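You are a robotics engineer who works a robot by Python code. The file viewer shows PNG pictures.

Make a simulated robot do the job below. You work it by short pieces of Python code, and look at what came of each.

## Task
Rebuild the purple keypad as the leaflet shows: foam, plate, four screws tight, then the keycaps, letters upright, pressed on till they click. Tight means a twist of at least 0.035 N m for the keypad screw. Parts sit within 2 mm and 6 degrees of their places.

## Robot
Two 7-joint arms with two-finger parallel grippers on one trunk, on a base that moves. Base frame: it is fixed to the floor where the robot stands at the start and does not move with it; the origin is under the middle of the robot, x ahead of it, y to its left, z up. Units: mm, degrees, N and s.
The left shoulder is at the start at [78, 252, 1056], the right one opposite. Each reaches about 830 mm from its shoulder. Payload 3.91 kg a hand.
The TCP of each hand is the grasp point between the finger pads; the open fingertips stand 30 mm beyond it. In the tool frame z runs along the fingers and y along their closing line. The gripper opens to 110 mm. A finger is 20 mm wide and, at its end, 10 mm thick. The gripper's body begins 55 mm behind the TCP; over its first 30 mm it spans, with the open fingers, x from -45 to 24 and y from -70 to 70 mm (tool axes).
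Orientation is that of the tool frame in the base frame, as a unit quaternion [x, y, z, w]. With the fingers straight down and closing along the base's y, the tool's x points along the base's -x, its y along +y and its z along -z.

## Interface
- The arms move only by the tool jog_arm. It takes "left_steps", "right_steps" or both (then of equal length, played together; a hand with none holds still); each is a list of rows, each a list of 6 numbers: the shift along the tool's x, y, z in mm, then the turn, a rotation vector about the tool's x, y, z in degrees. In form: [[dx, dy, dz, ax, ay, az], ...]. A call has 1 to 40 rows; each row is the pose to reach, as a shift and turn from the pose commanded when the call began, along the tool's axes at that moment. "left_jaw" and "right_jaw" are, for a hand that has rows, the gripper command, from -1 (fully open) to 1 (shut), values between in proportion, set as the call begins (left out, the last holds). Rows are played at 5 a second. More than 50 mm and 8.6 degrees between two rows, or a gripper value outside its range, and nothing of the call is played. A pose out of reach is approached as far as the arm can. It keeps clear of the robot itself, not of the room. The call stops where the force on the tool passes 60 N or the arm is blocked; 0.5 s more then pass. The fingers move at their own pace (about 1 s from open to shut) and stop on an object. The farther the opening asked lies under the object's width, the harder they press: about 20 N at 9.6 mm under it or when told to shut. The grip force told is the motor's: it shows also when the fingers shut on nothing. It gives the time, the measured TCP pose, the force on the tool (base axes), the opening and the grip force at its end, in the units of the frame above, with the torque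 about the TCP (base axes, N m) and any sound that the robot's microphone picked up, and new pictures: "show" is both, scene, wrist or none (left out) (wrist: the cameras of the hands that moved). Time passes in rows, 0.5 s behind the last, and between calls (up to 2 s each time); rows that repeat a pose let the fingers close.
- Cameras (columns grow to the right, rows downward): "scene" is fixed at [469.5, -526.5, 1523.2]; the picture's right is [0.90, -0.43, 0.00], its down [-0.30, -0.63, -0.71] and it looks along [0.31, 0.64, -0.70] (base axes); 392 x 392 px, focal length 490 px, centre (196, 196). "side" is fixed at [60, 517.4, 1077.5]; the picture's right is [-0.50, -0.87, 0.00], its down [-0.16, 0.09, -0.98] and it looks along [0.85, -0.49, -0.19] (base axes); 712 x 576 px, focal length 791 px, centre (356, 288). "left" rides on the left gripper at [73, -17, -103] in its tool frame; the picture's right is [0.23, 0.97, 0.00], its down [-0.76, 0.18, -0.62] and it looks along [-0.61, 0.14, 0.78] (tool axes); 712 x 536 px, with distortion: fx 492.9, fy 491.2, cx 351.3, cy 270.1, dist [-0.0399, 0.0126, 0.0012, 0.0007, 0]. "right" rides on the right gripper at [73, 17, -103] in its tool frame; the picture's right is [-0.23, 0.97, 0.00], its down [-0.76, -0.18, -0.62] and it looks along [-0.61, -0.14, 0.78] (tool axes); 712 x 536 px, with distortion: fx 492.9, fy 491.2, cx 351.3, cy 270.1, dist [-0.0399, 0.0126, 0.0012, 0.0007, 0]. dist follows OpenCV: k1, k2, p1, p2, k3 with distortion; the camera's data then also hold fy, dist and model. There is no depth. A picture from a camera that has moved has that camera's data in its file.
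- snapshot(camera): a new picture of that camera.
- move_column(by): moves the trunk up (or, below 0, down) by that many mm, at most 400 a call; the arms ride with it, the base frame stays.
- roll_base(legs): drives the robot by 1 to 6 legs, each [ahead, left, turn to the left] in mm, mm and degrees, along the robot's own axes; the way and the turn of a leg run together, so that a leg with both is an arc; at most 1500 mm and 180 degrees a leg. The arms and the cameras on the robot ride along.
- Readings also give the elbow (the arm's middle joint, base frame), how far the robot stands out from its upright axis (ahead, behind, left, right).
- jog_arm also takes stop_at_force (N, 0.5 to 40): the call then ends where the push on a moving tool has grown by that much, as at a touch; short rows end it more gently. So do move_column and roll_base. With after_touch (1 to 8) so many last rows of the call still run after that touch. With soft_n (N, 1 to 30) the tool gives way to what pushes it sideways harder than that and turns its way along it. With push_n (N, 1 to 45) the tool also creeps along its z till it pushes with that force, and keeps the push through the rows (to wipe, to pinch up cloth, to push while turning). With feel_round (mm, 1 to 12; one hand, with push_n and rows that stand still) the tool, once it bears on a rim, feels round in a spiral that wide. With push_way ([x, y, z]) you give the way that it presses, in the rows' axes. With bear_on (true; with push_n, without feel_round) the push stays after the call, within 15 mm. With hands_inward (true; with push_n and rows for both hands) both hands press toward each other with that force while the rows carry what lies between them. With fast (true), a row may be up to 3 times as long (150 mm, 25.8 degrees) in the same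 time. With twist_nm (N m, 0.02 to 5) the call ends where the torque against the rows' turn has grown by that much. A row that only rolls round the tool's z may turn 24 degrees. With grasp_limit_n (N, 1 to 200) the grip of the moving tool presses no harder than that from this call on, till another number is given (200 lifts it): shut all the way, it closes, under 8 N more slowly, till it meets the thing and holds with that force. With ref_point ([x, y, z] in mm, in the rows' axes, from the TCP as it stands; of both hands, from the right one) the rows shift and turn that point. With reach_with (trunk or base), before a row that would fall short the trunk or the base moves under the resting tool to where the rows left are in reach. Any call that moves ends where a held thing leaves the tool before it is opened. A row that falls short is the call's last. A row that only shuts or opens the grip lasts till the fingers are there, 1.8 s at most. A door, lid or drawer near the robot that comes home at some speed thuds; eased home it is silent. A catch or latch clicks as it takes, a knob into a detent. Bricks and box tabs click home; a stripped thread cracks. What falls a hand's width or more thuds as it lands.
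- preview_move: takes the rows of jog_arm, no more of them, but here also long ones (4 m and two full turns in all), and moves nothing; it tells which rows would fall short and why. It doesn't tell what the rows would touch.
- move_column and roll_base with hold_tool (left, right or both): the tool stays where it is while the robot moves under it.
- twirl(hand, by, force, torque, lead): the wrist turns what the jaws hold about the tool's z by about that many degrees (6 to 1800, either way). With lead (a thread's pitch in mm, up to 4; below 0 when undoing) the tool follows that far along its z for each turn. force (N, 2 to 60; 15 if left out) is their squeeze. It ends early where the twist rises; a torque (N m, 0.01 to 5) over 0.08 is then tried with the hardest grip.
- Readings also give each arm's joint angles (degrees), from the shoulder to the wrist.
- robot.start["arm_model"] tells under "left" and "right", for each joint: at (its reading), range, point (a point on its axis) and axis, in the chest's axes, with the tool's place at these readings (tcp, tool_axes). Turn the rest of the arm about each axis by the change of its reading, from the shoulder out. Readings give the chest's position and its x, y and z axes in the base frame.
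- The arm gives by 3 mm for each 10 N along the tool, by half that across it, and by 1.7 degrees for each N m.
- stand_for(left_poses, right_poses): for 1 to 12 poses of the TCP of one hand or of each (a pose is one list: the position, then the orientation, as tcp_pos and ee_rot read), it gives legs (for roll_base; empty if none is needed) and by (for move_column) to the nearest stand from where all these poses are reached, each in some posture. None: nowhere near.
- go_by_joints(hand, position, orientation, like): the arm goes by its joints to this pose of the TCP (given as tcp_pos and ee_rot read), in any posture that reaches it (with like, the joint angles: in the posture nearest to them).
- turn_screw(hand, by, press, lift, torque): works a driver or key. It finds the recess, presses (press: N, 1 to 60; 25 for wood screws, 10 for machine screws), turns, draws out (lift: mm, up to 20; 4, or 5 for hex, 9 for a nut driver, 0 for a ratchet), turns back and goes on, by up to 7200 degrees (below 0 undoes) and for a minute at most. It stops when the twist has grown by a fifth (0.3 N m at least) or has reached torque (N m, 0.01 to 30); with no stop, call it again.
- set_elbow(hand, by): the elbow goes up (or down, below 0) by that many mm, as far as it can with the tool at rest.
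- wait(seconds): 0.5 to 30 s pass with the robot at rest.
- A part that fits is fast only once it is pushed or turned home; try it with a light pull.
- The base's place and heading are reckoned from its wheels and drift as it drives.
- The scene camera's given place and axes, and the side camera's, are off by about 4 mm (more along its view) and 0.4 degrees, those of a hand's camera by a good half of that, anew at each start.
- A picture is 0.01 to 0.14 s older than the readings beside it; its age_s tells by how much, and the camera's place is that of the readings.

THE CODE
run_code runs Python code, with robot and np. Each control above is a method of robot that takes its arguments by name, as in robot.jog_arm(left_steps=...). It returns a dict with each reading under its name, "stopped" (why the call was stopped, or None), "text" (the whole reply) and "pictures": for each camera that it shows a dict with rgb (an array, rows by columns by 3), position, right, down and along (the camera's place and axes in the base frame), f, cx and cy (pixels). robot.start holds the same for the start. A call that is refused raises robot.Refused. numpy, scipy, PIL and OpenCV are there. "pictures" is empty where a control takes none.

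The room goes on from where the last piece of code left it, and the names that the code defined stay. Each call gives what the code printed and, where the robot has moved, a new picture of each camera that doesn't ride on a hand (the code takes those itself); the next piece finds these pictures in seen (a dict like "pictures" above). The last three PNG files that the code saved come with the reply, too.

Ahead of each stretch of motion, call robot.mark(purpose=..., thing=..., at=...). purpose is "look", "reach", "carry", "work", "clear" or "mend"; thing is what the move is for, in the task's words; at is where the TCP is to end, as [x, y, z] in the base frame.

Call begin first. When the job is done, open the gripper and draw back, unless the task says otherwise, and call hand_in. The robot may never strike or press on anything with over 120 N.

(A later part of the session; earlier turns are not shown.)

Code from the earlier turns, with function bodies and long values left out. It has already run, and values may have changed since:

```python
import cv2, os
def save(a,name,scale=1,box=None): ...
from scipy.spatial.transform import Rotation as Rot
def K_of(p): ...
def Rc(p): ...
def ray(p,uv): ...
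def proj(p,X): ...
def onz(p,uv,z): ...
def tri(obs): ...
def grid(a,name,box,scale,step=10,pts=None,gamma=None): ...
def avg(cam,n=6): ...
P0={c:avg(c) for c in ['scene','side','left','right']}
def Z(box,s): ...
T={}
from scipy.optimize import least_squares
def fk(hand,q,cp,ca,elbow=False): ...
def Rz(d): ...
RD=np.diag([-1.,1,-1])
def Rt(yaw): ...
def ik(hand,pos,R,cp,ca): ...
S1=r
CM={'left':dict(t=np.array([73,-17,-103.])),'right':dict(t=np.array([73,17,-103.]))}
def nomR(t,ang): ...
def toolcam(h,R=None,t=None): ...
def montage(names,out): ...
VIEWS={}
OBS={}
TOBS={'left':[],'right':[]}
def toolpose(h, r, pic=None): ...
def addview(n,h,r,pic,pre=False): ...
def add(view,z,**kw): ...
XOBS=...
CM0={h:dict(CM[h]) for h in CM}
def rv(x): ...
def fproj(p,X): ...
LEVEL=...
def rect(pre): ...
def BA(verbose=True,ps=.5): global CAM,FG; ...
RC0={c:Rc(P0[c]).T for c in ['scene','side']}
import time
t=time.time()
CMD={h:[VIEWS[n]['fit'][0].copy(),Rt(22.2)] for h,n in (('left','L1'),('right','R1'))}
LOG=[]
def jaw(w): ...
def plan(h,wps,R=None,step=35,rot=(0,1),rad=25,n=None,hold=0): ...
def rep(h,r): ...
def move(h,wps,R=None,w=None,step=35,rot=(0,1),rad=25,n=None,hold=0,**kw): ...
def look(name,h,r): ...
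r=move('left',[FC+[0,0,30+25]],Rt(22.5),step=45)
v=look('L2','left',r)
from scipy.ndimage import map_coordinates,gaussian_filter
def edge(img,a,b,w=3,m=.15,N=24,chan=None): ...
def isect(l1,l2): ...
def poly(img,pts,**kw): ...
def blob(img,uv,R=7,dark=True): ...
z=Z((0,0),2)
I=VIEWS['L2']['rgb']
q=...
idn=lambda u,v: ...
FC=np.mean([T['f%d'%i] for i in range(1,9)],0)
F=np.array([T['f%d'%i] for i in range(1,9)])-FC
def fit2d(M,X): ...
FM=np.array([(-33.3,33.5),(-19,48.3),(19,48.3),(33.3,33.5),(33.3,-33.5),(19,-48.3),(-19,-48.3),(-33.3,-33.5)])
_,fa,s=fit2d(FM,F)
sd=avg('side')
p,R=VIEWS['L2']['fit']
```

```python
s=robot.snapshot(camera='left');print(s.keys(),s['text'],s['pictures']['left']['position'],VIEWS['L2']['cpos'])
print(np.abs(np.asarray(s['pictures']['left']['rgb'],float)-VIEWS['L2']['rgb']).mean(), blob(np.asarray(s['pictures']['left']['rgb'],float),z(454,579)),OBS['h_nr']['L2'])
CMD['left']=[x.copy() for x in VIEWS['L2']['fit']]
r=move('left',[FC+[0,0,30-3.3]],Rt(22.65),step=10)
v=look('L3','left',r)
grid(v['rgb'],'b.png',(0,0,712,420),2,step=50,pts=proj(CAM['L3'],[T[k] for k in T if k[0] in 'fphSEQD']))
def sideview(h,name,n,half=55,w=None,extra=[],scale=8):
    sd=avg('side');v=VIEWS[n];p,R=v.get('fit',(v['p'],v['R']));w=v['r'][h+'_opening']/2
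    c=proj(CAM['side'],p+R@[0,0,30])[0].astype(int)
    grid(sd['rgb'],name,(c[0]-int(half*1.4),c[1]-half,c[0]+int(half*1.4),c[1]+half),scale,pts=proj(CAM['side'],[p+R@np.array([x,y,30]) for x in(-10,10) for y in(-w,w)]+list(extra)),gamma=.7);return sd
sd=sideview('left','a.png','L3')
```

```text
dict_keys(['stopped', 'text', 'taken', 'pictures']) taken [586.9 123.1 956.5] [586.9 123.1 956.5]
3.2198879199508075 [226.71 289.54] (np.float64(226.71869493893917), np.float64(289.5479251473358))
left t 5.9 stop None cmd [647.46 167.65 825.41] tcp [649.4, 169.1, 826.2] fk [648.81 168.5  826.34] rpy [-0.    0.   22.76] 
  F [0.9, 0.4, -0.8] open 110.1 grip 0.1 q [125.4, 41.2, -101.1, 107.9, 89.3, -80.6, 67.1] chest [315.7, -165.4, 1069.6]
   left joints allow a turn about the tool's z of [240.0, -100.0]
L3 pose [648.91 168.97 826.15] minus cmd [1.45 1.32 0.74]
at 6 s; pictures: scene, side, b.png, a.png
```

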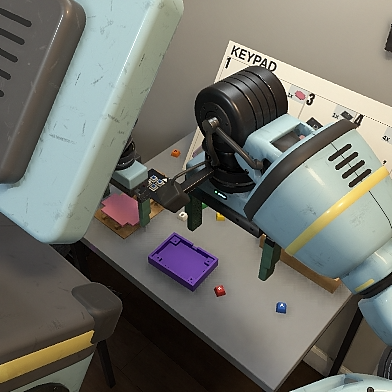

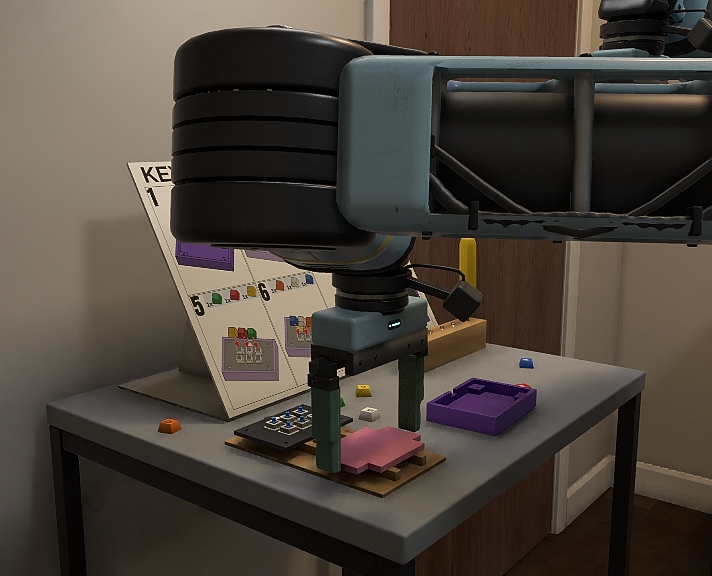

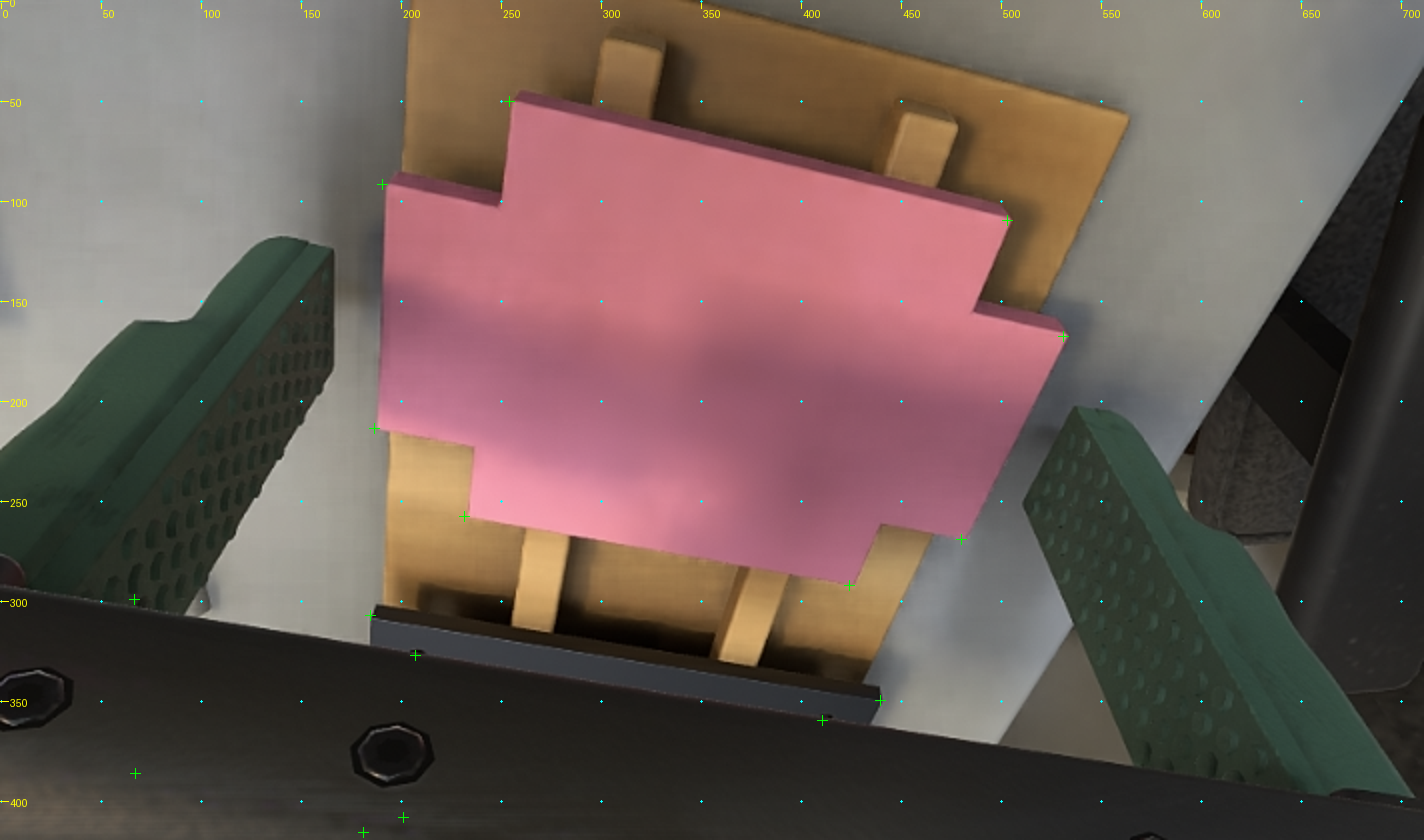

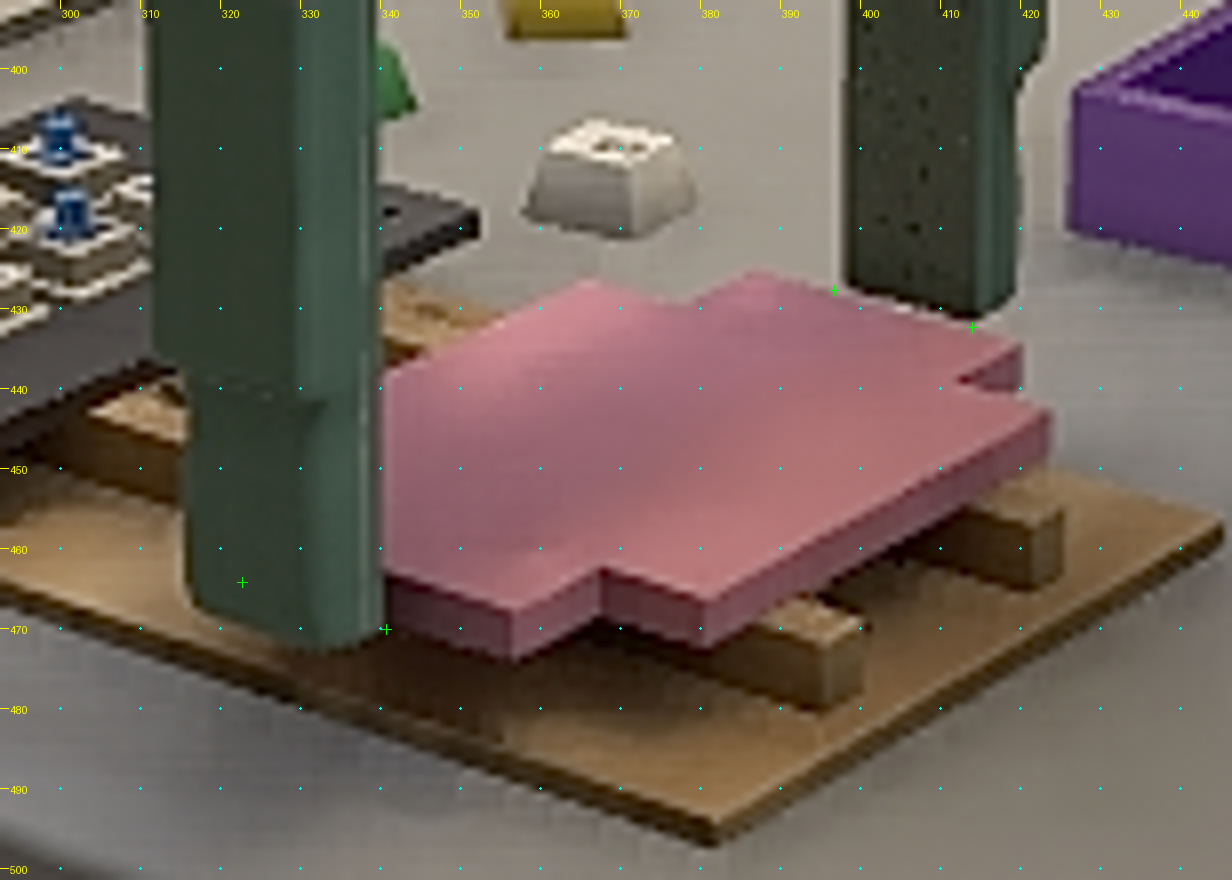

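```python
I=VIEWS['L3']['rgb']
FPIX=[z(*p) for p in [(1011,220),(973,311),(1068,336),(964,539),(881,524),(854,584),(468,518),(474,446),(377,428),(386,183),(501,207),(513,101)]]
q=poly(I,FPIX,w=2)
add('L3',idn,f1=q[0],f2=q[2],f3=q[3],f4=q[5],f5=q[6],f6=q[8],f7=q[9],f8=q[11],b_nl=z(1130,116))
CMD['left']=[np.array([648.5,169.2,826.2]),Rt(22.9)]
r=move('left',[FC+[0,0,30-3.5]],Rt(22.7),w=0,hold=5,grasp_limit_n=8)
robot.mark(purpose='carry',thing='foam',at=[705,-2,832])
if 90<r['left_opening']<99:
    r=move('left',[CMD['left'][0]+[0,0,22]],step=12)
v=look('L4','left',r)
grid(v['rgb'],'b.png',(0,0,712,420),2,step=50)
sd=sideview('left','a.png','L4')
```

```text
left t 7.2 stop None cmd [647.46 167.65 825.21] tcp [647.5, 167.4, 825.0] fk [647.29 167.31 825.57] rpy [-0.02 -0.12 22.74] 
  F [-0.4, 0.1, -0.2] open 96.5 grip 7.9 q [125.3, 41.3, -101.1, 108.4, 89.0, -80.5, 67.5] chest [315.7, -165.3, 1069.6]
   left_mean force [-0.15, -0.04, 0.04]
   right_mean force [-0.27, 0.14, 0.17]
   left joints allow a turn about the tool's z of [240.0, -100.0]
left t 8.1 stop None cmd [647.46 167.65 847.21] tcp [646.2, 167.6, 847.7] fk [645.87 167.63 847.06] rpy [ 0.01  0.   22.76] 
  F [0.3, 0.0, -0.5] open 96.5 grip 7.9 q [127.0, 41.8, -99.5, 109.0, 91.1, -82.8, 67.4] chest [315.7, -165.4, 1069.6]
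   left joints allow a turn about the tool's z of [240.0, -100.0]
L4 pose [646.   167.59 847.29] minus cmd [-1.46 -0.06  0.08]
at 8 s; pictures: scene, side, b.png, a.png
```

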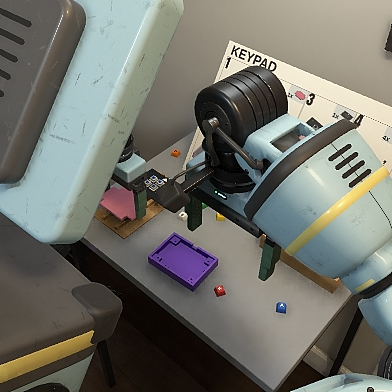

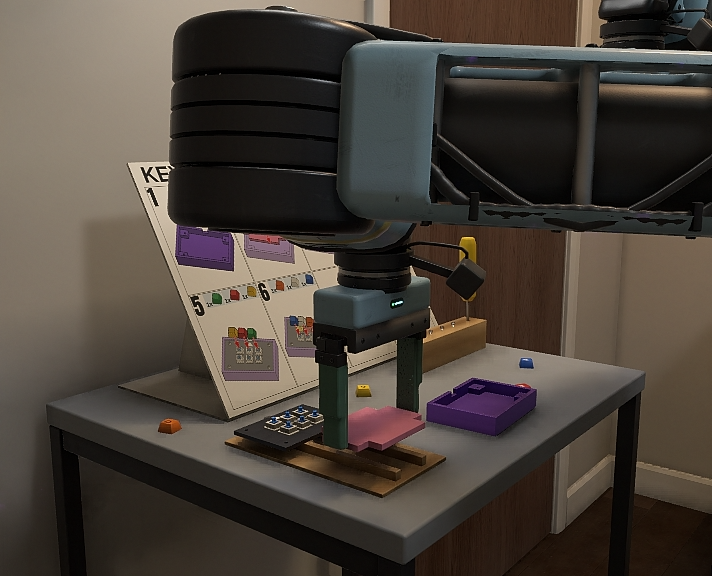

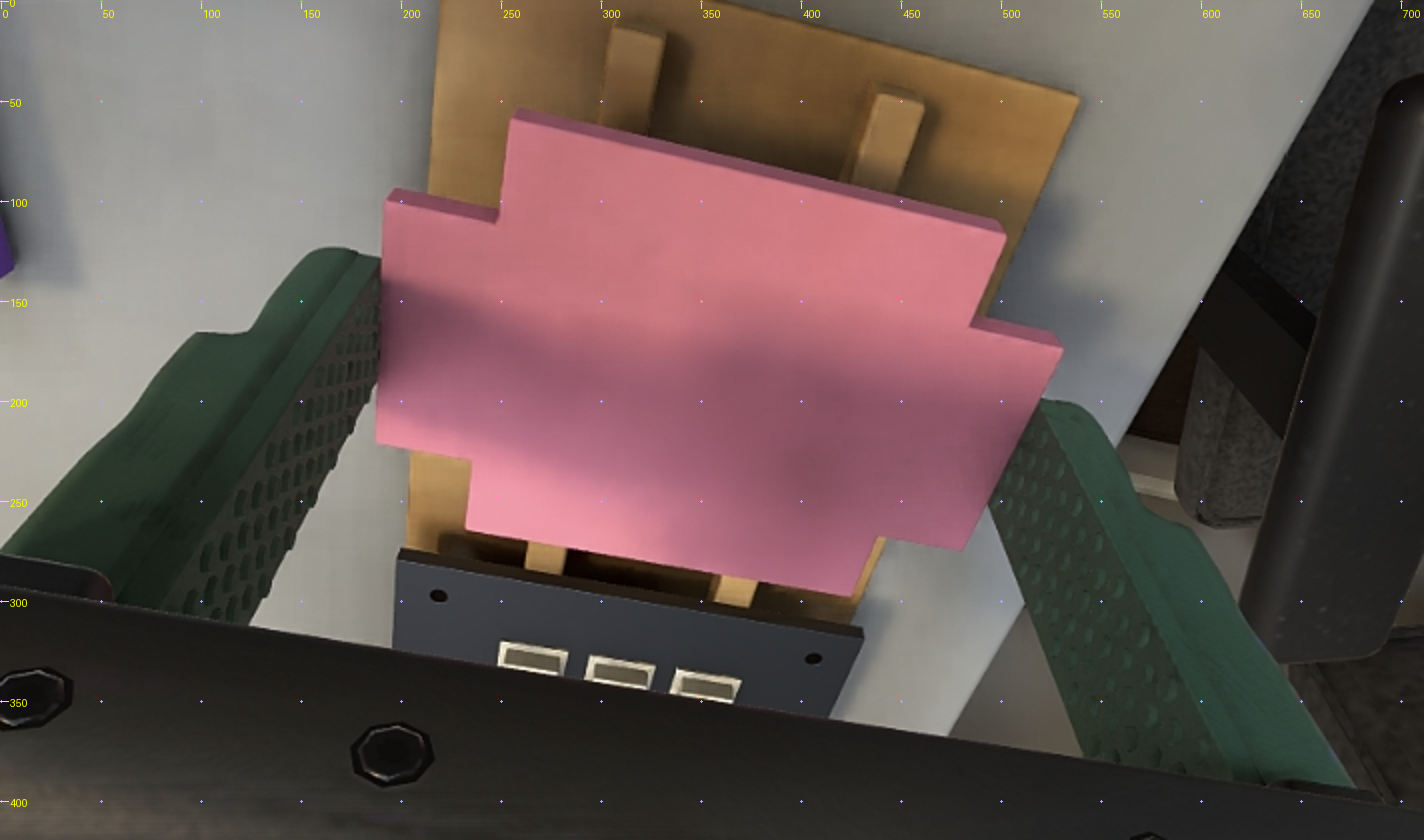

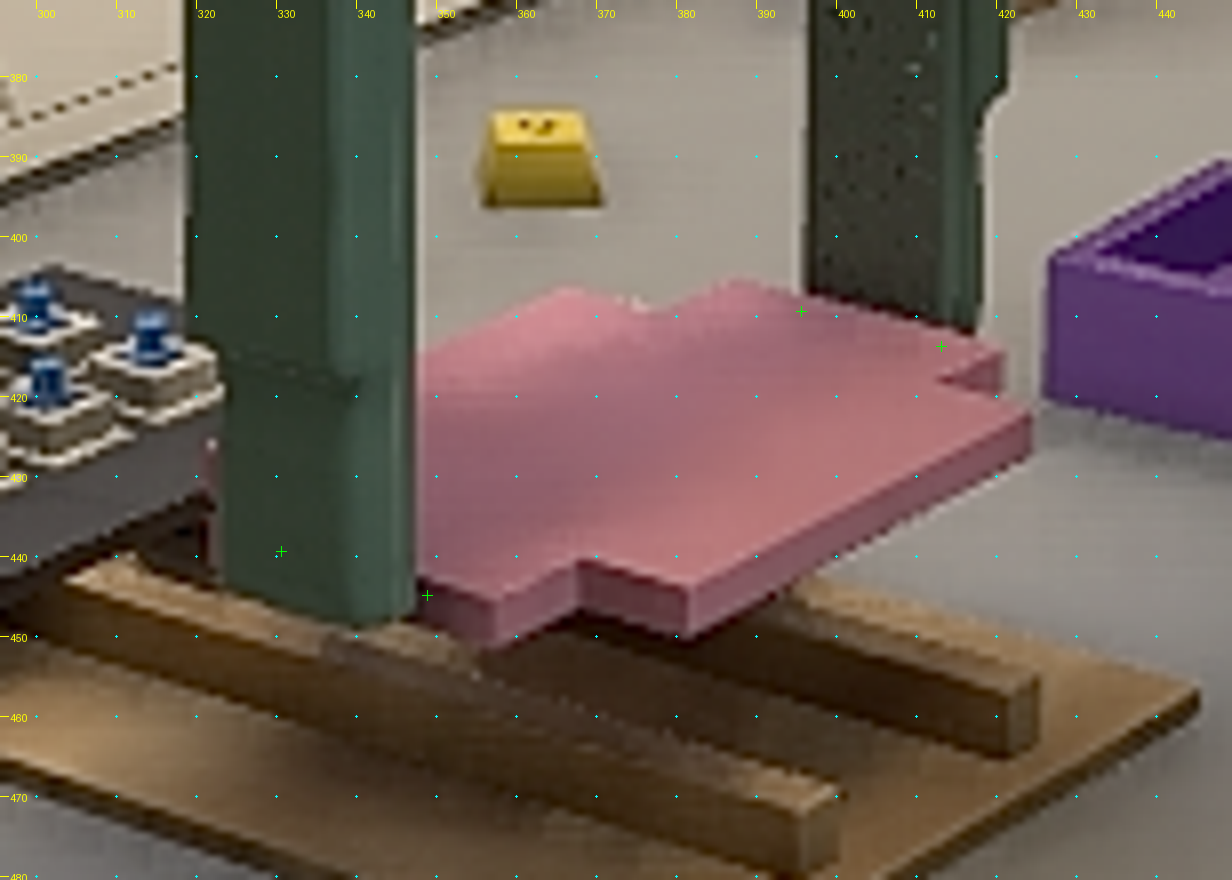

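```python
I=VIEWS['L4']['rgb']
add('L4',idn,h_nr=blob(I,z(438,595),8),h_nl=blob(I,z(813,658),8),b_nl=z(1080,97))
FPIX=[z(*p) for p in [(1006,235),(969,325),(1063,349),(961,551),(878,536),(851,597),(466,529),(471,460),(375,442),(384,200),(498,224),(510,119)]]
qf=poly(I,FPIX,w=2)
BA()
FM12=np.array([(-33.3,33.25,0),(-19.3,33.25,0),(-19.3,48.25,0),(19.3,48.25,0),(19.3,33.25,0),(33.3,33.25,0),(33.3,-33.25,0),(19.3,-33.25,0),(19.3,-48.25,0),(-19.3,-48.25,0),(-19.3,-33.25,0),(-33.3,-33.25,0)])
def pnp(cam,M,uv,p0,R0,tilt=5):
    def f(x): return np.r_[np.concatenate([fproj(cam,p0+x[:3]+R0@rv(x[3:])@m)-u for m,u in zip(np.array(M,float),uv)])/.3,x[3:5]/tilt]
    s=least_squares(f,np.zeros(6));return p0+s.x[:3],R0@rv(s.x[3:]),s.x[3:],np.sqrt((s.fun[:-2]**2).mean())*.3
fp=pnp(toolcam('left'),FM12,qf,np.array([0,0,27.]),RD);print(fp[0],fp[2:])
rect('ch_');rect('c_')
CC=np.mean([T['ch_'+s] for s in('nl','fl','fr','nr')],0);CY=26.7;ZRIM=T['c_nl'][2]
tgt=np.array([CC[0],CC[1],ZRIM+30+14])
rows,_,_=plan('left',[tgt],Rt(CY),step=35,hold=1)
pv=robot.preview_move(left_steps=rows);print(pv['text'])
```

```text
it 9 chi2 184.3362995908829 283
scene [-0.33 -1.8  -2.26 -0.25 -0.32 -0.16] side [-0.02  4.71  6.57  0.07 -0.11  0.3 ]
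L [-0.51 -0.29  1.61  0.08  0.05  0.1 ] [0.33 0.49 0.72 0.09 0.1  0.09] 
R [-2.75  0.57  1.04  0.   -0.4  -0.25] [0.34 0.51 0.76 0.1  0.1  0.08] 
drift [ 5.8  -4.42  0.42] finger [-0.3   0.73 -0.14] [0.09 0.21 0.66] pt sd [0.5  0.47 0.89]
left [-0.19 -0.02  0.32 -0.   -0.   -0.  ]
right [ 0.21 -0.02  0.22  0.   -0.02 -0.  ]
L1 [-0.   -0.14 -0.18  0.01 -0.01 -0.01]
R1 [-0.17  0.19  0.15 -0.    0.    0.02]
L2 [-0.64  0.18  0.38 -0.01  0.    0.03]
L3 [ 0.13 -0.3   0.19 -0.    0.01 -0.03]
L4 [ 0.68  0.1  -1.02 -0.    0.   -0.01]
res c_nl_b scene [0.1  1.22]
res drv_top scene [ 5.78 -1.49]
res drv_top side [-7.67  2.73]
[ 0.27 -0.07 26.25] (array([-0.35, -0.24, -0.15]), np.float64(0.2855486818266407))
ch_ [704.57  -1.71 795.62] 51.79986924468242 79.75377988902433 26.73886069946411 26.64313797053005
c_ [704.56  -1.57 801.28] 77.6608842315754 107.49447930212253 26.80224835803201 26.903077073717014
every row is in reach
at 8 s; pictures: scene, side
```

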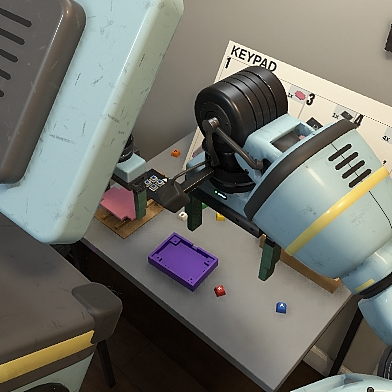

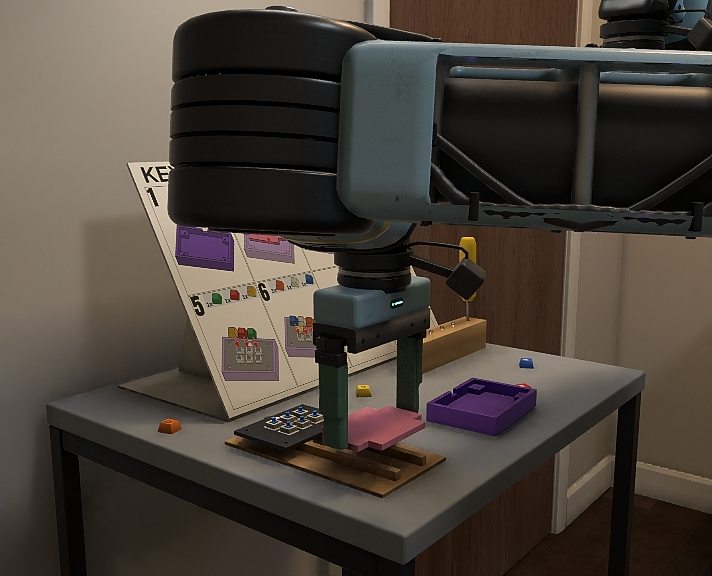

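```python
r=move('left',[tgt],Rt(CY),step=35,hold=1)
v=look('L5','left',r)
grid(v['rgb'],'b.png',(130,0,600,350),3,step=50,pts=proj(CAM['L5'],[T[k] for k in T if k[0] in 'cSEQDW']))
sd=sideview('left','a.png','L5')
```

```text
left t 10.1 stop None cmd [704.57  -1.71 845.3 ] tcp [704.1, -1.9, 847.3] fk [703.67  -3.29 846.01] rpy [ 0.05 -0.13 26.86] 
  F [0.5, 0.3, -0.9] open 96.5 grip 8.3 q [126.4, 13.5, -98.3, 95.8, 92.9, -82.3, 86.5] chest [316.0, -165.8, 1068.5]
   left joints allow a turn about the tool's z of [250.0, -110.0]
L5 pose [704.06  -2.25 846.76] minus cmd [-0.51 -0.54  1.47]
at 10 s; pictures: scene, side, b.png, a.png
```

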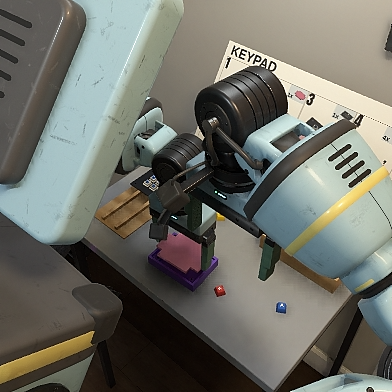

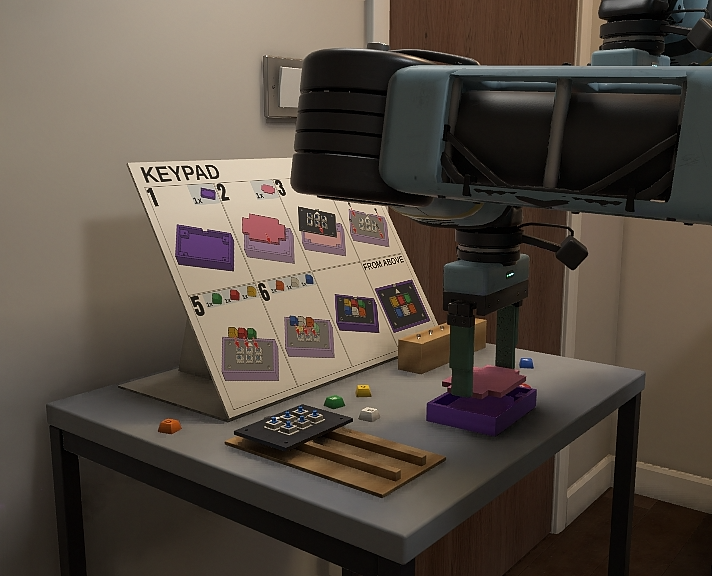

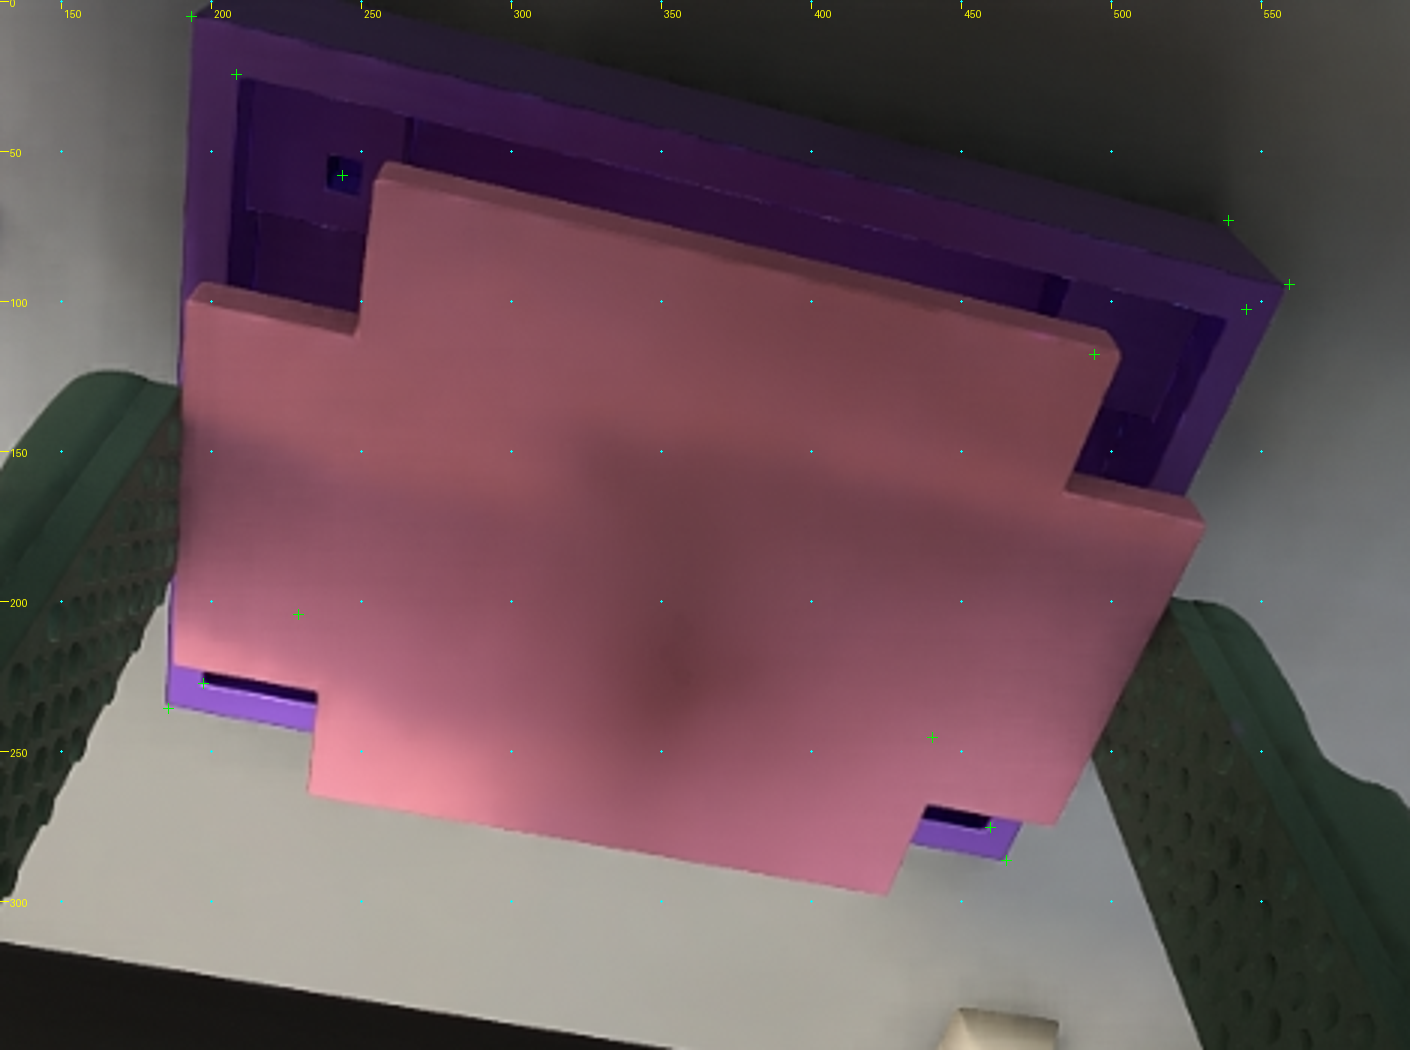

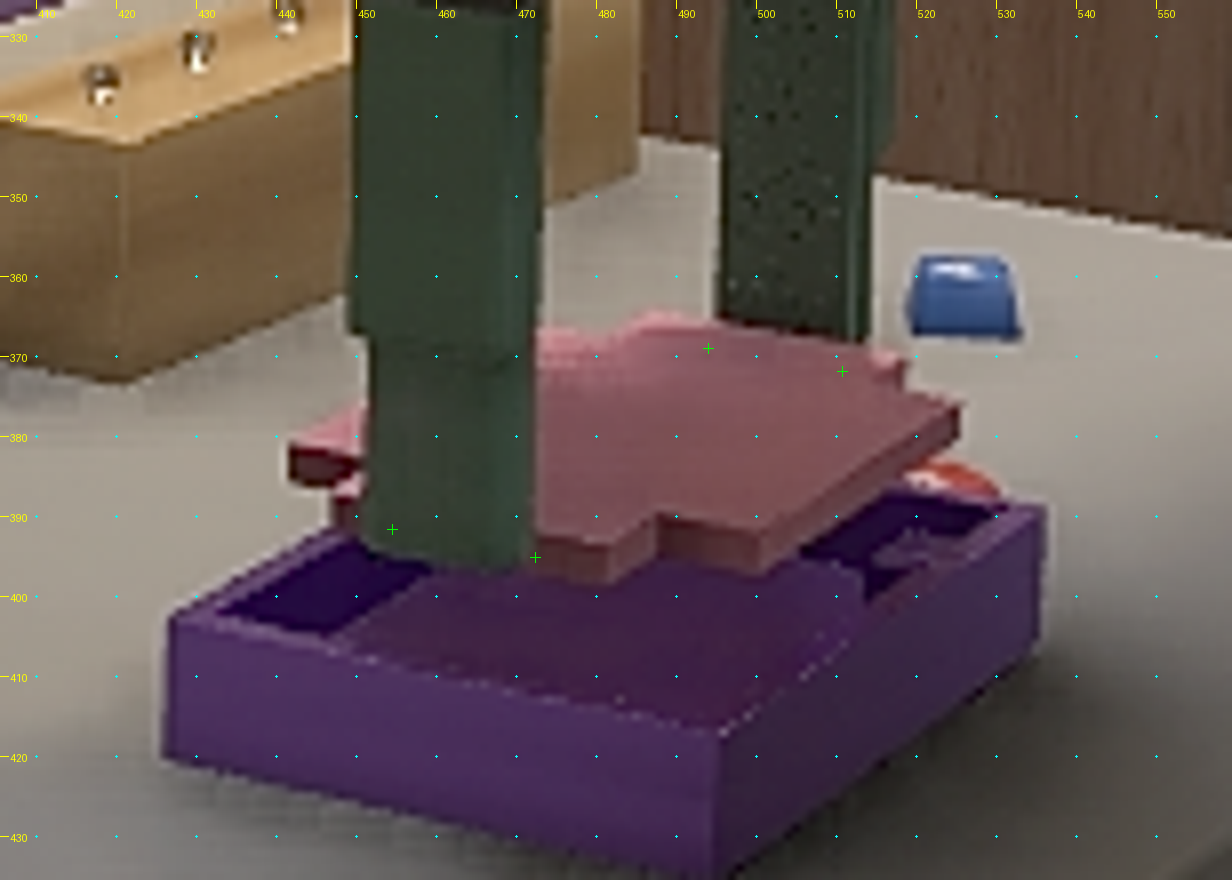

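```python
def BA(verbose=True,ps=.5):
    global CAM,FG
    vs=[n for n in VIEWS if any(n in o for o in OBS.values())]; lv=set(sum(LEVEL,[])); ks=[k for k in OBS if len(OBS[k])>1 or k in lv]
    n1=30;n0=n1+6*len(vs)
    def fg(Y,x): return np.array([Y[0]+np.sign(Y[0])*x[27],Y[1]+np.sign(Y[1])*x[28],Y[2]+x[29]])
    def unpack(x):
        cams={};tp={};cm={}
        D=Rz(x[26]);o=np.array([260,-187,0.]);dr=lambda p:o+D@(p-o)+np.array([x[24],x[25],0])
        for i,c in enumerate(['scene','side']):
            p={k:P0[c][k] for k in('f','cx','cy')};R=D@rv(x[6*i+3:6*i+6])@RC0[c]
            p.update(position=dr(P0[c]['position']+RC0[c]@x[6*i:6*i+3]),right=R[:,0],down=R[:,1],along=R[:,2]);cams[c]=p
        for i,h in enumerate(['left','right']):
            cm[h]=dict(t=CM0[h]['t']+CM0[h]['R']@x[12+6*i:15+6*i],R=rv(x[15+6*i:18+6*i])@CM0[h]['R'])
        for i,n in enumerate(vs):
            v=VIEWS[n];e=x[n1+6*i:n1+6+6*i];p=v['p']+e[:3];R=rv(e[3:])@v['R']
            if v['pre']: p=dr(p);R=D@R
            tp[n]=(p,R);h=v['h'];cams[n]=toolcam(h,R@cm[h]['R'],p+R@cm[h]['t'])
        return cams,tp,cm,dict(zip(ks,x[n0:].reshape(-1,3)))
    sig=np.r_[[4,4,10,.4,.4,.4]*2,[2.3,2.3,5,.25,.25,.25]*2,[8,8,.6],[.5,1,.7],[ps,ps,ps,.05,.05,.05]*len(vs)]
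    lab=[]
    def f(x):
        cams,tp,cm,X=unpack(x);res=[x[:n0]/sig];lab.clear()
        for k in ks:
            for n,uv in OBS[k].items():
                e=fproj(cams[n],X[k])-uv;res.append(e/.35);lab.append((k,n,e))
        for h in TOBS:
            c=toolcam(h,cm[h]['R'],cm[h]['t'])
            for Y,uv in TOBS[h]: e=fproj(c,fg(Y,x))-uv;res.append(e/.7);lab.append((Y,h,e))
        for n,Y,c,uv in XOBS:
            e=fproj(cams[c],tp[n][0]+tp[n][1]@fg(Y,x))-uv;res.append(e/.6);lab.append((Y,n,e))
        for L in LEVEL:
            z=np.array([X[k][2] for k in L if k in X]);res.append((z-z.mean())/.1)
        return np.concatenate(res)
    x0=np.zeros(n0+3*len(ks));c0=unpack(x0)[0]
    for i,k in enumerate(ks):
        o=[(c0[n],uv) for n,uv in OBS[k].items()]
        x0[n0+3*i:n0+3*i+3]=T[k] if k in T else onz(*o[-1],800)
    x=x0
    for it in range(10):
        r0=f(x);J=np.array([(f(x+1e-3*e)-r0)/1e-3 for e in np.eye(len(x))]).T
        d=np.linalg.lstsq(J,-r0,rcond=None)[0];x=x+d
        if np.abs(d).max()<.02:break
    r0=f(x);cams,tp,cm,X=unpack(x);CAM.update(cams);T.update(X);CM.update(cm);FG=x[27:30];sd=np.sqrt(np.diag(np.linalg.inv(J.T@J)))
    for n in vs: VIEWS[n]['fit']=tp[n]
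    if verbose:
        print('it',it,'chi2',(r0**2).sum(),len(r0)-len(x));print('L',x[12:18],sd[12:18],'\nR',x[18:24],sd[18:24],'\nfinger',FG,sd[27:30],'pt sd',sd[n0:n0+3])
        for i,n in enumerate(vs):
            if 'cmd' in VIEWS[n]:print(n,x[n1+6*i:n1+3+6*i],'fit-cmd',tp[n][0]-VIEWS[n]['cmd'][0])
        for k,n,e in lab:
            if np.linalg.norm(e)>1.0: print('res',k,n,e)
z=Z((130,0),3)
add('L5',z,c_nr=(194,16),c_nl=(1285,287),c_fl=(1004,860),c_fr=(166,707),ci_nr=(238,77),ci_nl=(1226,320),ci_fl=(987,829),ci_fr=(203,684),ch_nr=(344,175))
add('R1',Z((435,0),5),ci_nl=(1170,78))
BA();rect('c_');rect('ci_');rect('ch_')
qf=poly(VIEWS['L5']['rgb'],FPIX,w=2);fp=pnp(toolcam('left'),FM12,qf,np.array([0,0,27.]),RD);print(fp[0],fp[2:])
print('post corner',Rz(-CY)@(onz(CAM['L5'],z(247,209),T['ch_nr'][2])-CC),Rz(-CY)@(onz(CAM['L5'],z(405,150),T['ch_nr'][2])-CC))
```

```text
it 2 chi2 162.84614906935457 301
L [-0.65 -0.22  1.45  0.07  0.07  0.05] [0.28 0.48 0.68 0.07 0.09 0.08] 
R [-2.65  0.47  0.84  0.04 -0.44 -0.25] [0.3  0.49 0.72 0.09 0.09 0.07] 
finger [-0.28  0.8  -0.13] [0.09 0.18 0.66] pt sd [0.42 0.4  0.83]
L2 [-0.62  0.18  0.33] fit-cmd [-1.13 -1.85 -0.37]
L3 [ 0.16 -0.3   0.08] fit-cmd [1.61 1.02 0.82]
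L4 [ 0.78  0.17 -1.26] fit-cmd [-0.68  0.11 -1.18]
L5 [-0.15 -0.07  0.28] fit-cmd [-0.67 -0.61  1.74]
res c_nl_b scene [-0.01  1.06]
c_ [704.64  -1.69 801.27] 77.69053732849467 107.49392480735705 26.72408185568599 26.842948394094275
ci_ [704.59  -1.69 801.27] 68.7861030486177 99.07967658442676 26.799646575526616 26.782175310959918
ch_ [704.59  -1.74 795.58] 51.929130044387165 79.75240994432718 26.64227477587978 26.630834326785386
[ 0.31 -0.09 26.12] (array([-0.17, -0.14,  0.02]), np.float64(0.33906916067244036))
post corner [-20.62 -49.02  -0.04] [-29.82 -34.2   -0.04]
at 10 s; pictures: none, as the robot has not moved
```

```python
CC=np.array([704.6,-1.7,795.6]);CY=26.75;ZRIM=801.27
tgt=np.array([CC[0],CC[1],ZRIM+30.3])-Rt(CY)@[.3,-.1,0]
r=move('left',[tgt],Rt(26.7),step=6,hold=3)
v=look('L6','left',r)
grid(v['rgb'],'b.png',(130,0,600,350),3,step=50,pts=proj(CAM['L6'],[T[k] for k in T if k[0] in 'cSEQDW']),gamma=.7)
```

```text
left t 11.3 stop None cmd [704.82  -1.48 831.57] tcp [704.1, -1.0, 831.9] fk [704.85  -2.26 832.16] rpy [ 0.   -0.13 26.87] 
  F [0.6, 0.1, 0.6] open 96.5 grip 7.6 q [125.0, 13.5, -99.0, 95.4, 91.5, -81.3, 86.3] chest [316.1, -166.0, 1068.5]
   left_mean force [-0.27, -0.01, -0.61]
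   right_mean force [0.18, 0.22, 0.1]
   left joints allow a turn about the tool's z of [250.0, -90.0]
L6 pose [704.53  -1.46 832.34] minus cmd [-0.29  0.01  0.77]
at 11 s; pictures: scene, side, b.png
```

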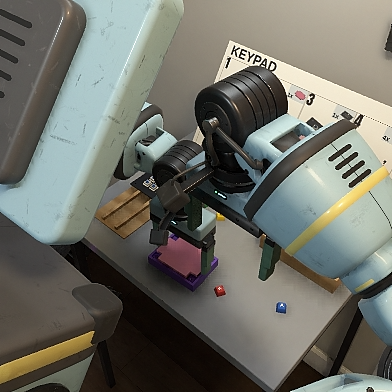

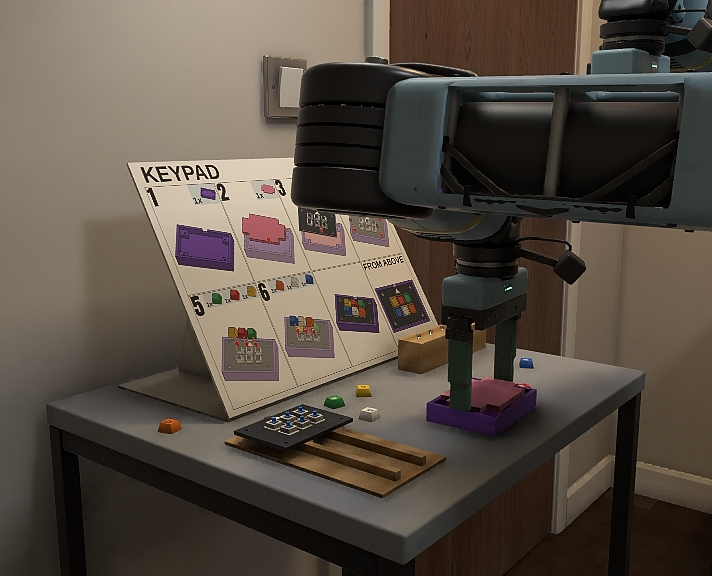

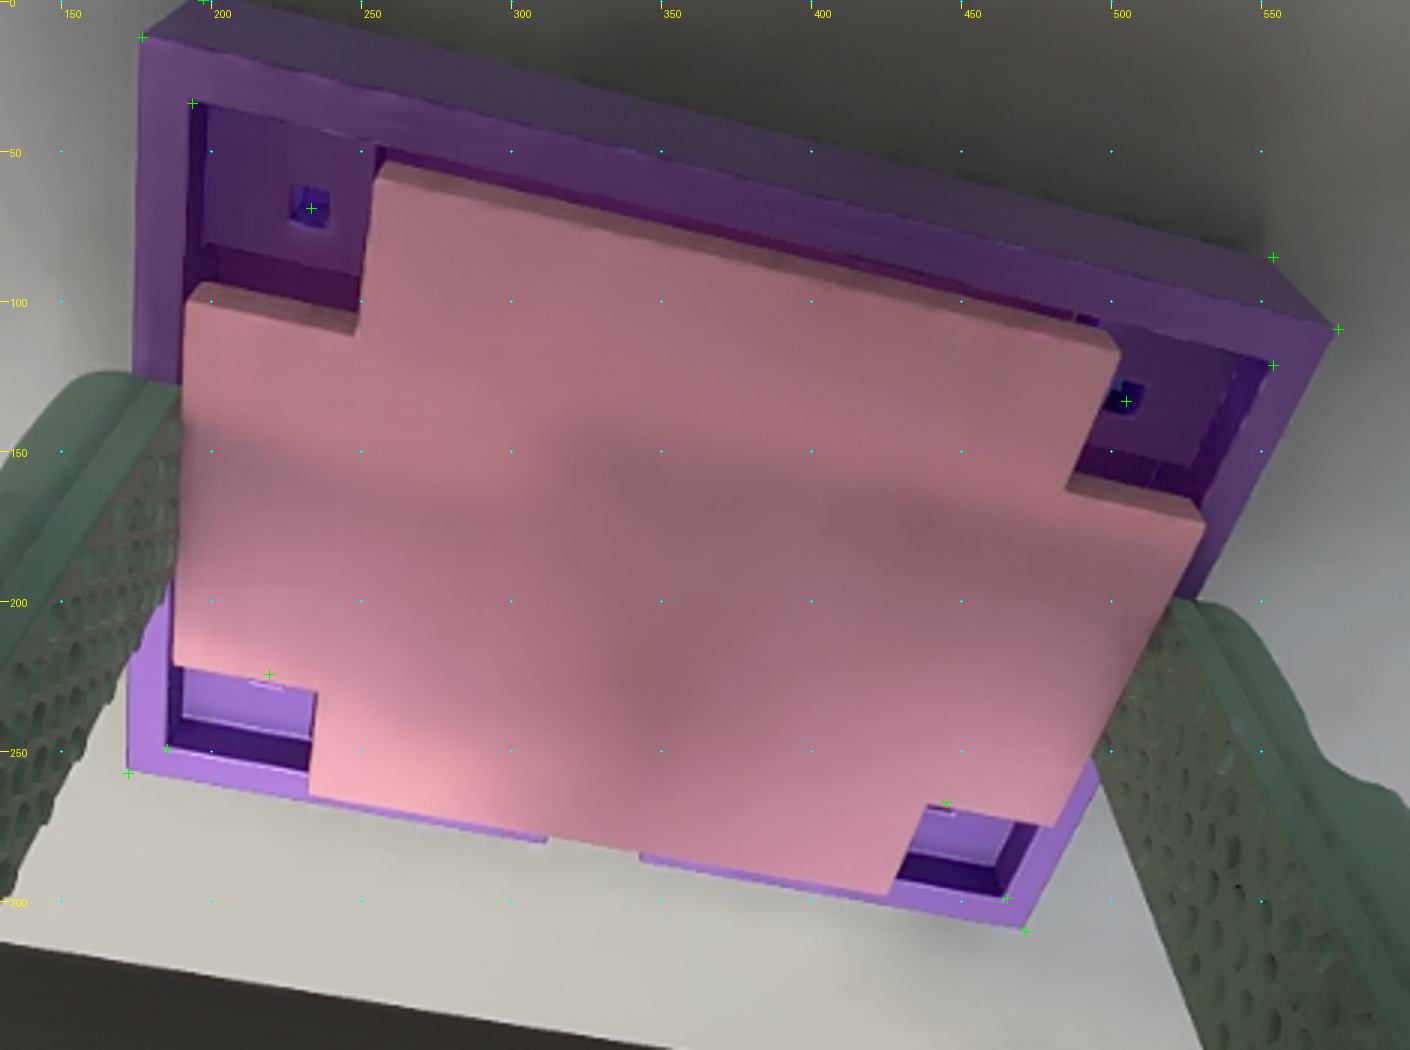

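```python
add('L6',z,c_nr=(140,37),c_nl=(1335,325),c_fl=(1023,929),c_fr=(126,769),ci_nr=(191,101),ci_nl=(1271,363),ci_fl=(1004,897),ci_fr=(166,745),ch_nr=(309,206))
BA(False)
qf=poly(VIEWS['L6']['rgb'],FPIX,w=2);fp=pnp(CAM['L6'],FM12,qf,CC+[0,0,10],Rz(CY));print(fp[0],fp[2:]);rect('ci_')
ci=np.mean([T['ci_'+s] for s in('nl','fl','fr','nr')],0);d=ci-fp[0];print(d)
if np.linalg.norm(d[:2])<.9:
    r=move('left',[CMD['left'][0]+[d[0],d[1],-.9]],n=1)
    robot.mark(purpose='clear',thing='foam',at=list(CMD['left'][0]))
    r=move('left',[CMD['left'][0]],w=104,hold=1)
    v=look('L7','left',r)
    grid(v['rgb'],'b.png',(130,0,600,350),3,step=50,pts=proj(CAM['L7'],[T[k] for k in T if k[0] in 'cSEQDW']),gamma=.7)
    sd=sideview('left','a.png','L7')
```

```text
[704.3   -1.45 806.51] (array([-0.3 , -0.24,  0.05]), np.float64(0.2695666519488867))
ci_ [704.62  -1.74 801.15] 68.79116846574772 99.08862985854121 26.754698744586513 26.74216903326923
[ 0.32 -0.29 -5.36]
left t 11.8 stop None cmd [705.14  -1.77 830.67] tcp [705.5, -2.6, 831.1] fk [705.43  -2.65 830.9 ] rpy [ 0.06 -0.1  26.87] 
  F [-0.6, 0.1, 0.3] open 96.5 grip 7.5 q [124.9, 13.3, -99.1, 95.1, 91.5, -81.3, 86.2] chest [316.1, -166.0, 1068.5]
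   left joints allow a turn about the tool's z of [250.0, -90.0]
left t 12.6 stop None cmd [705.14  -1.77 830.67] tcp [705.5, -2.6, 831.2] fk [705.43  -2.65 830.9 ] rpy [ 0.06 -0.1  26.87] 
  F [-0.6, 0.0, 0.3] open 103.8 grip 0.0 q [124.9, 13.3, -99.1, 95.1, 91.5, -81.3, 86.2] chest [316.1, -166.0, 1068.5]
   left_mean force [0.36, 0.16, 0.51]
   right_mean force [0.13, -0.24, 0.05]
   left joints allow a turn about the tool's z of [250.0, -90.0]
L7 pose [705.36  -2.31 831.08] minus cmd [ 0.22 -0.54  0.41]
at 13 s; pictures: scene, side, b.png, a.png
```

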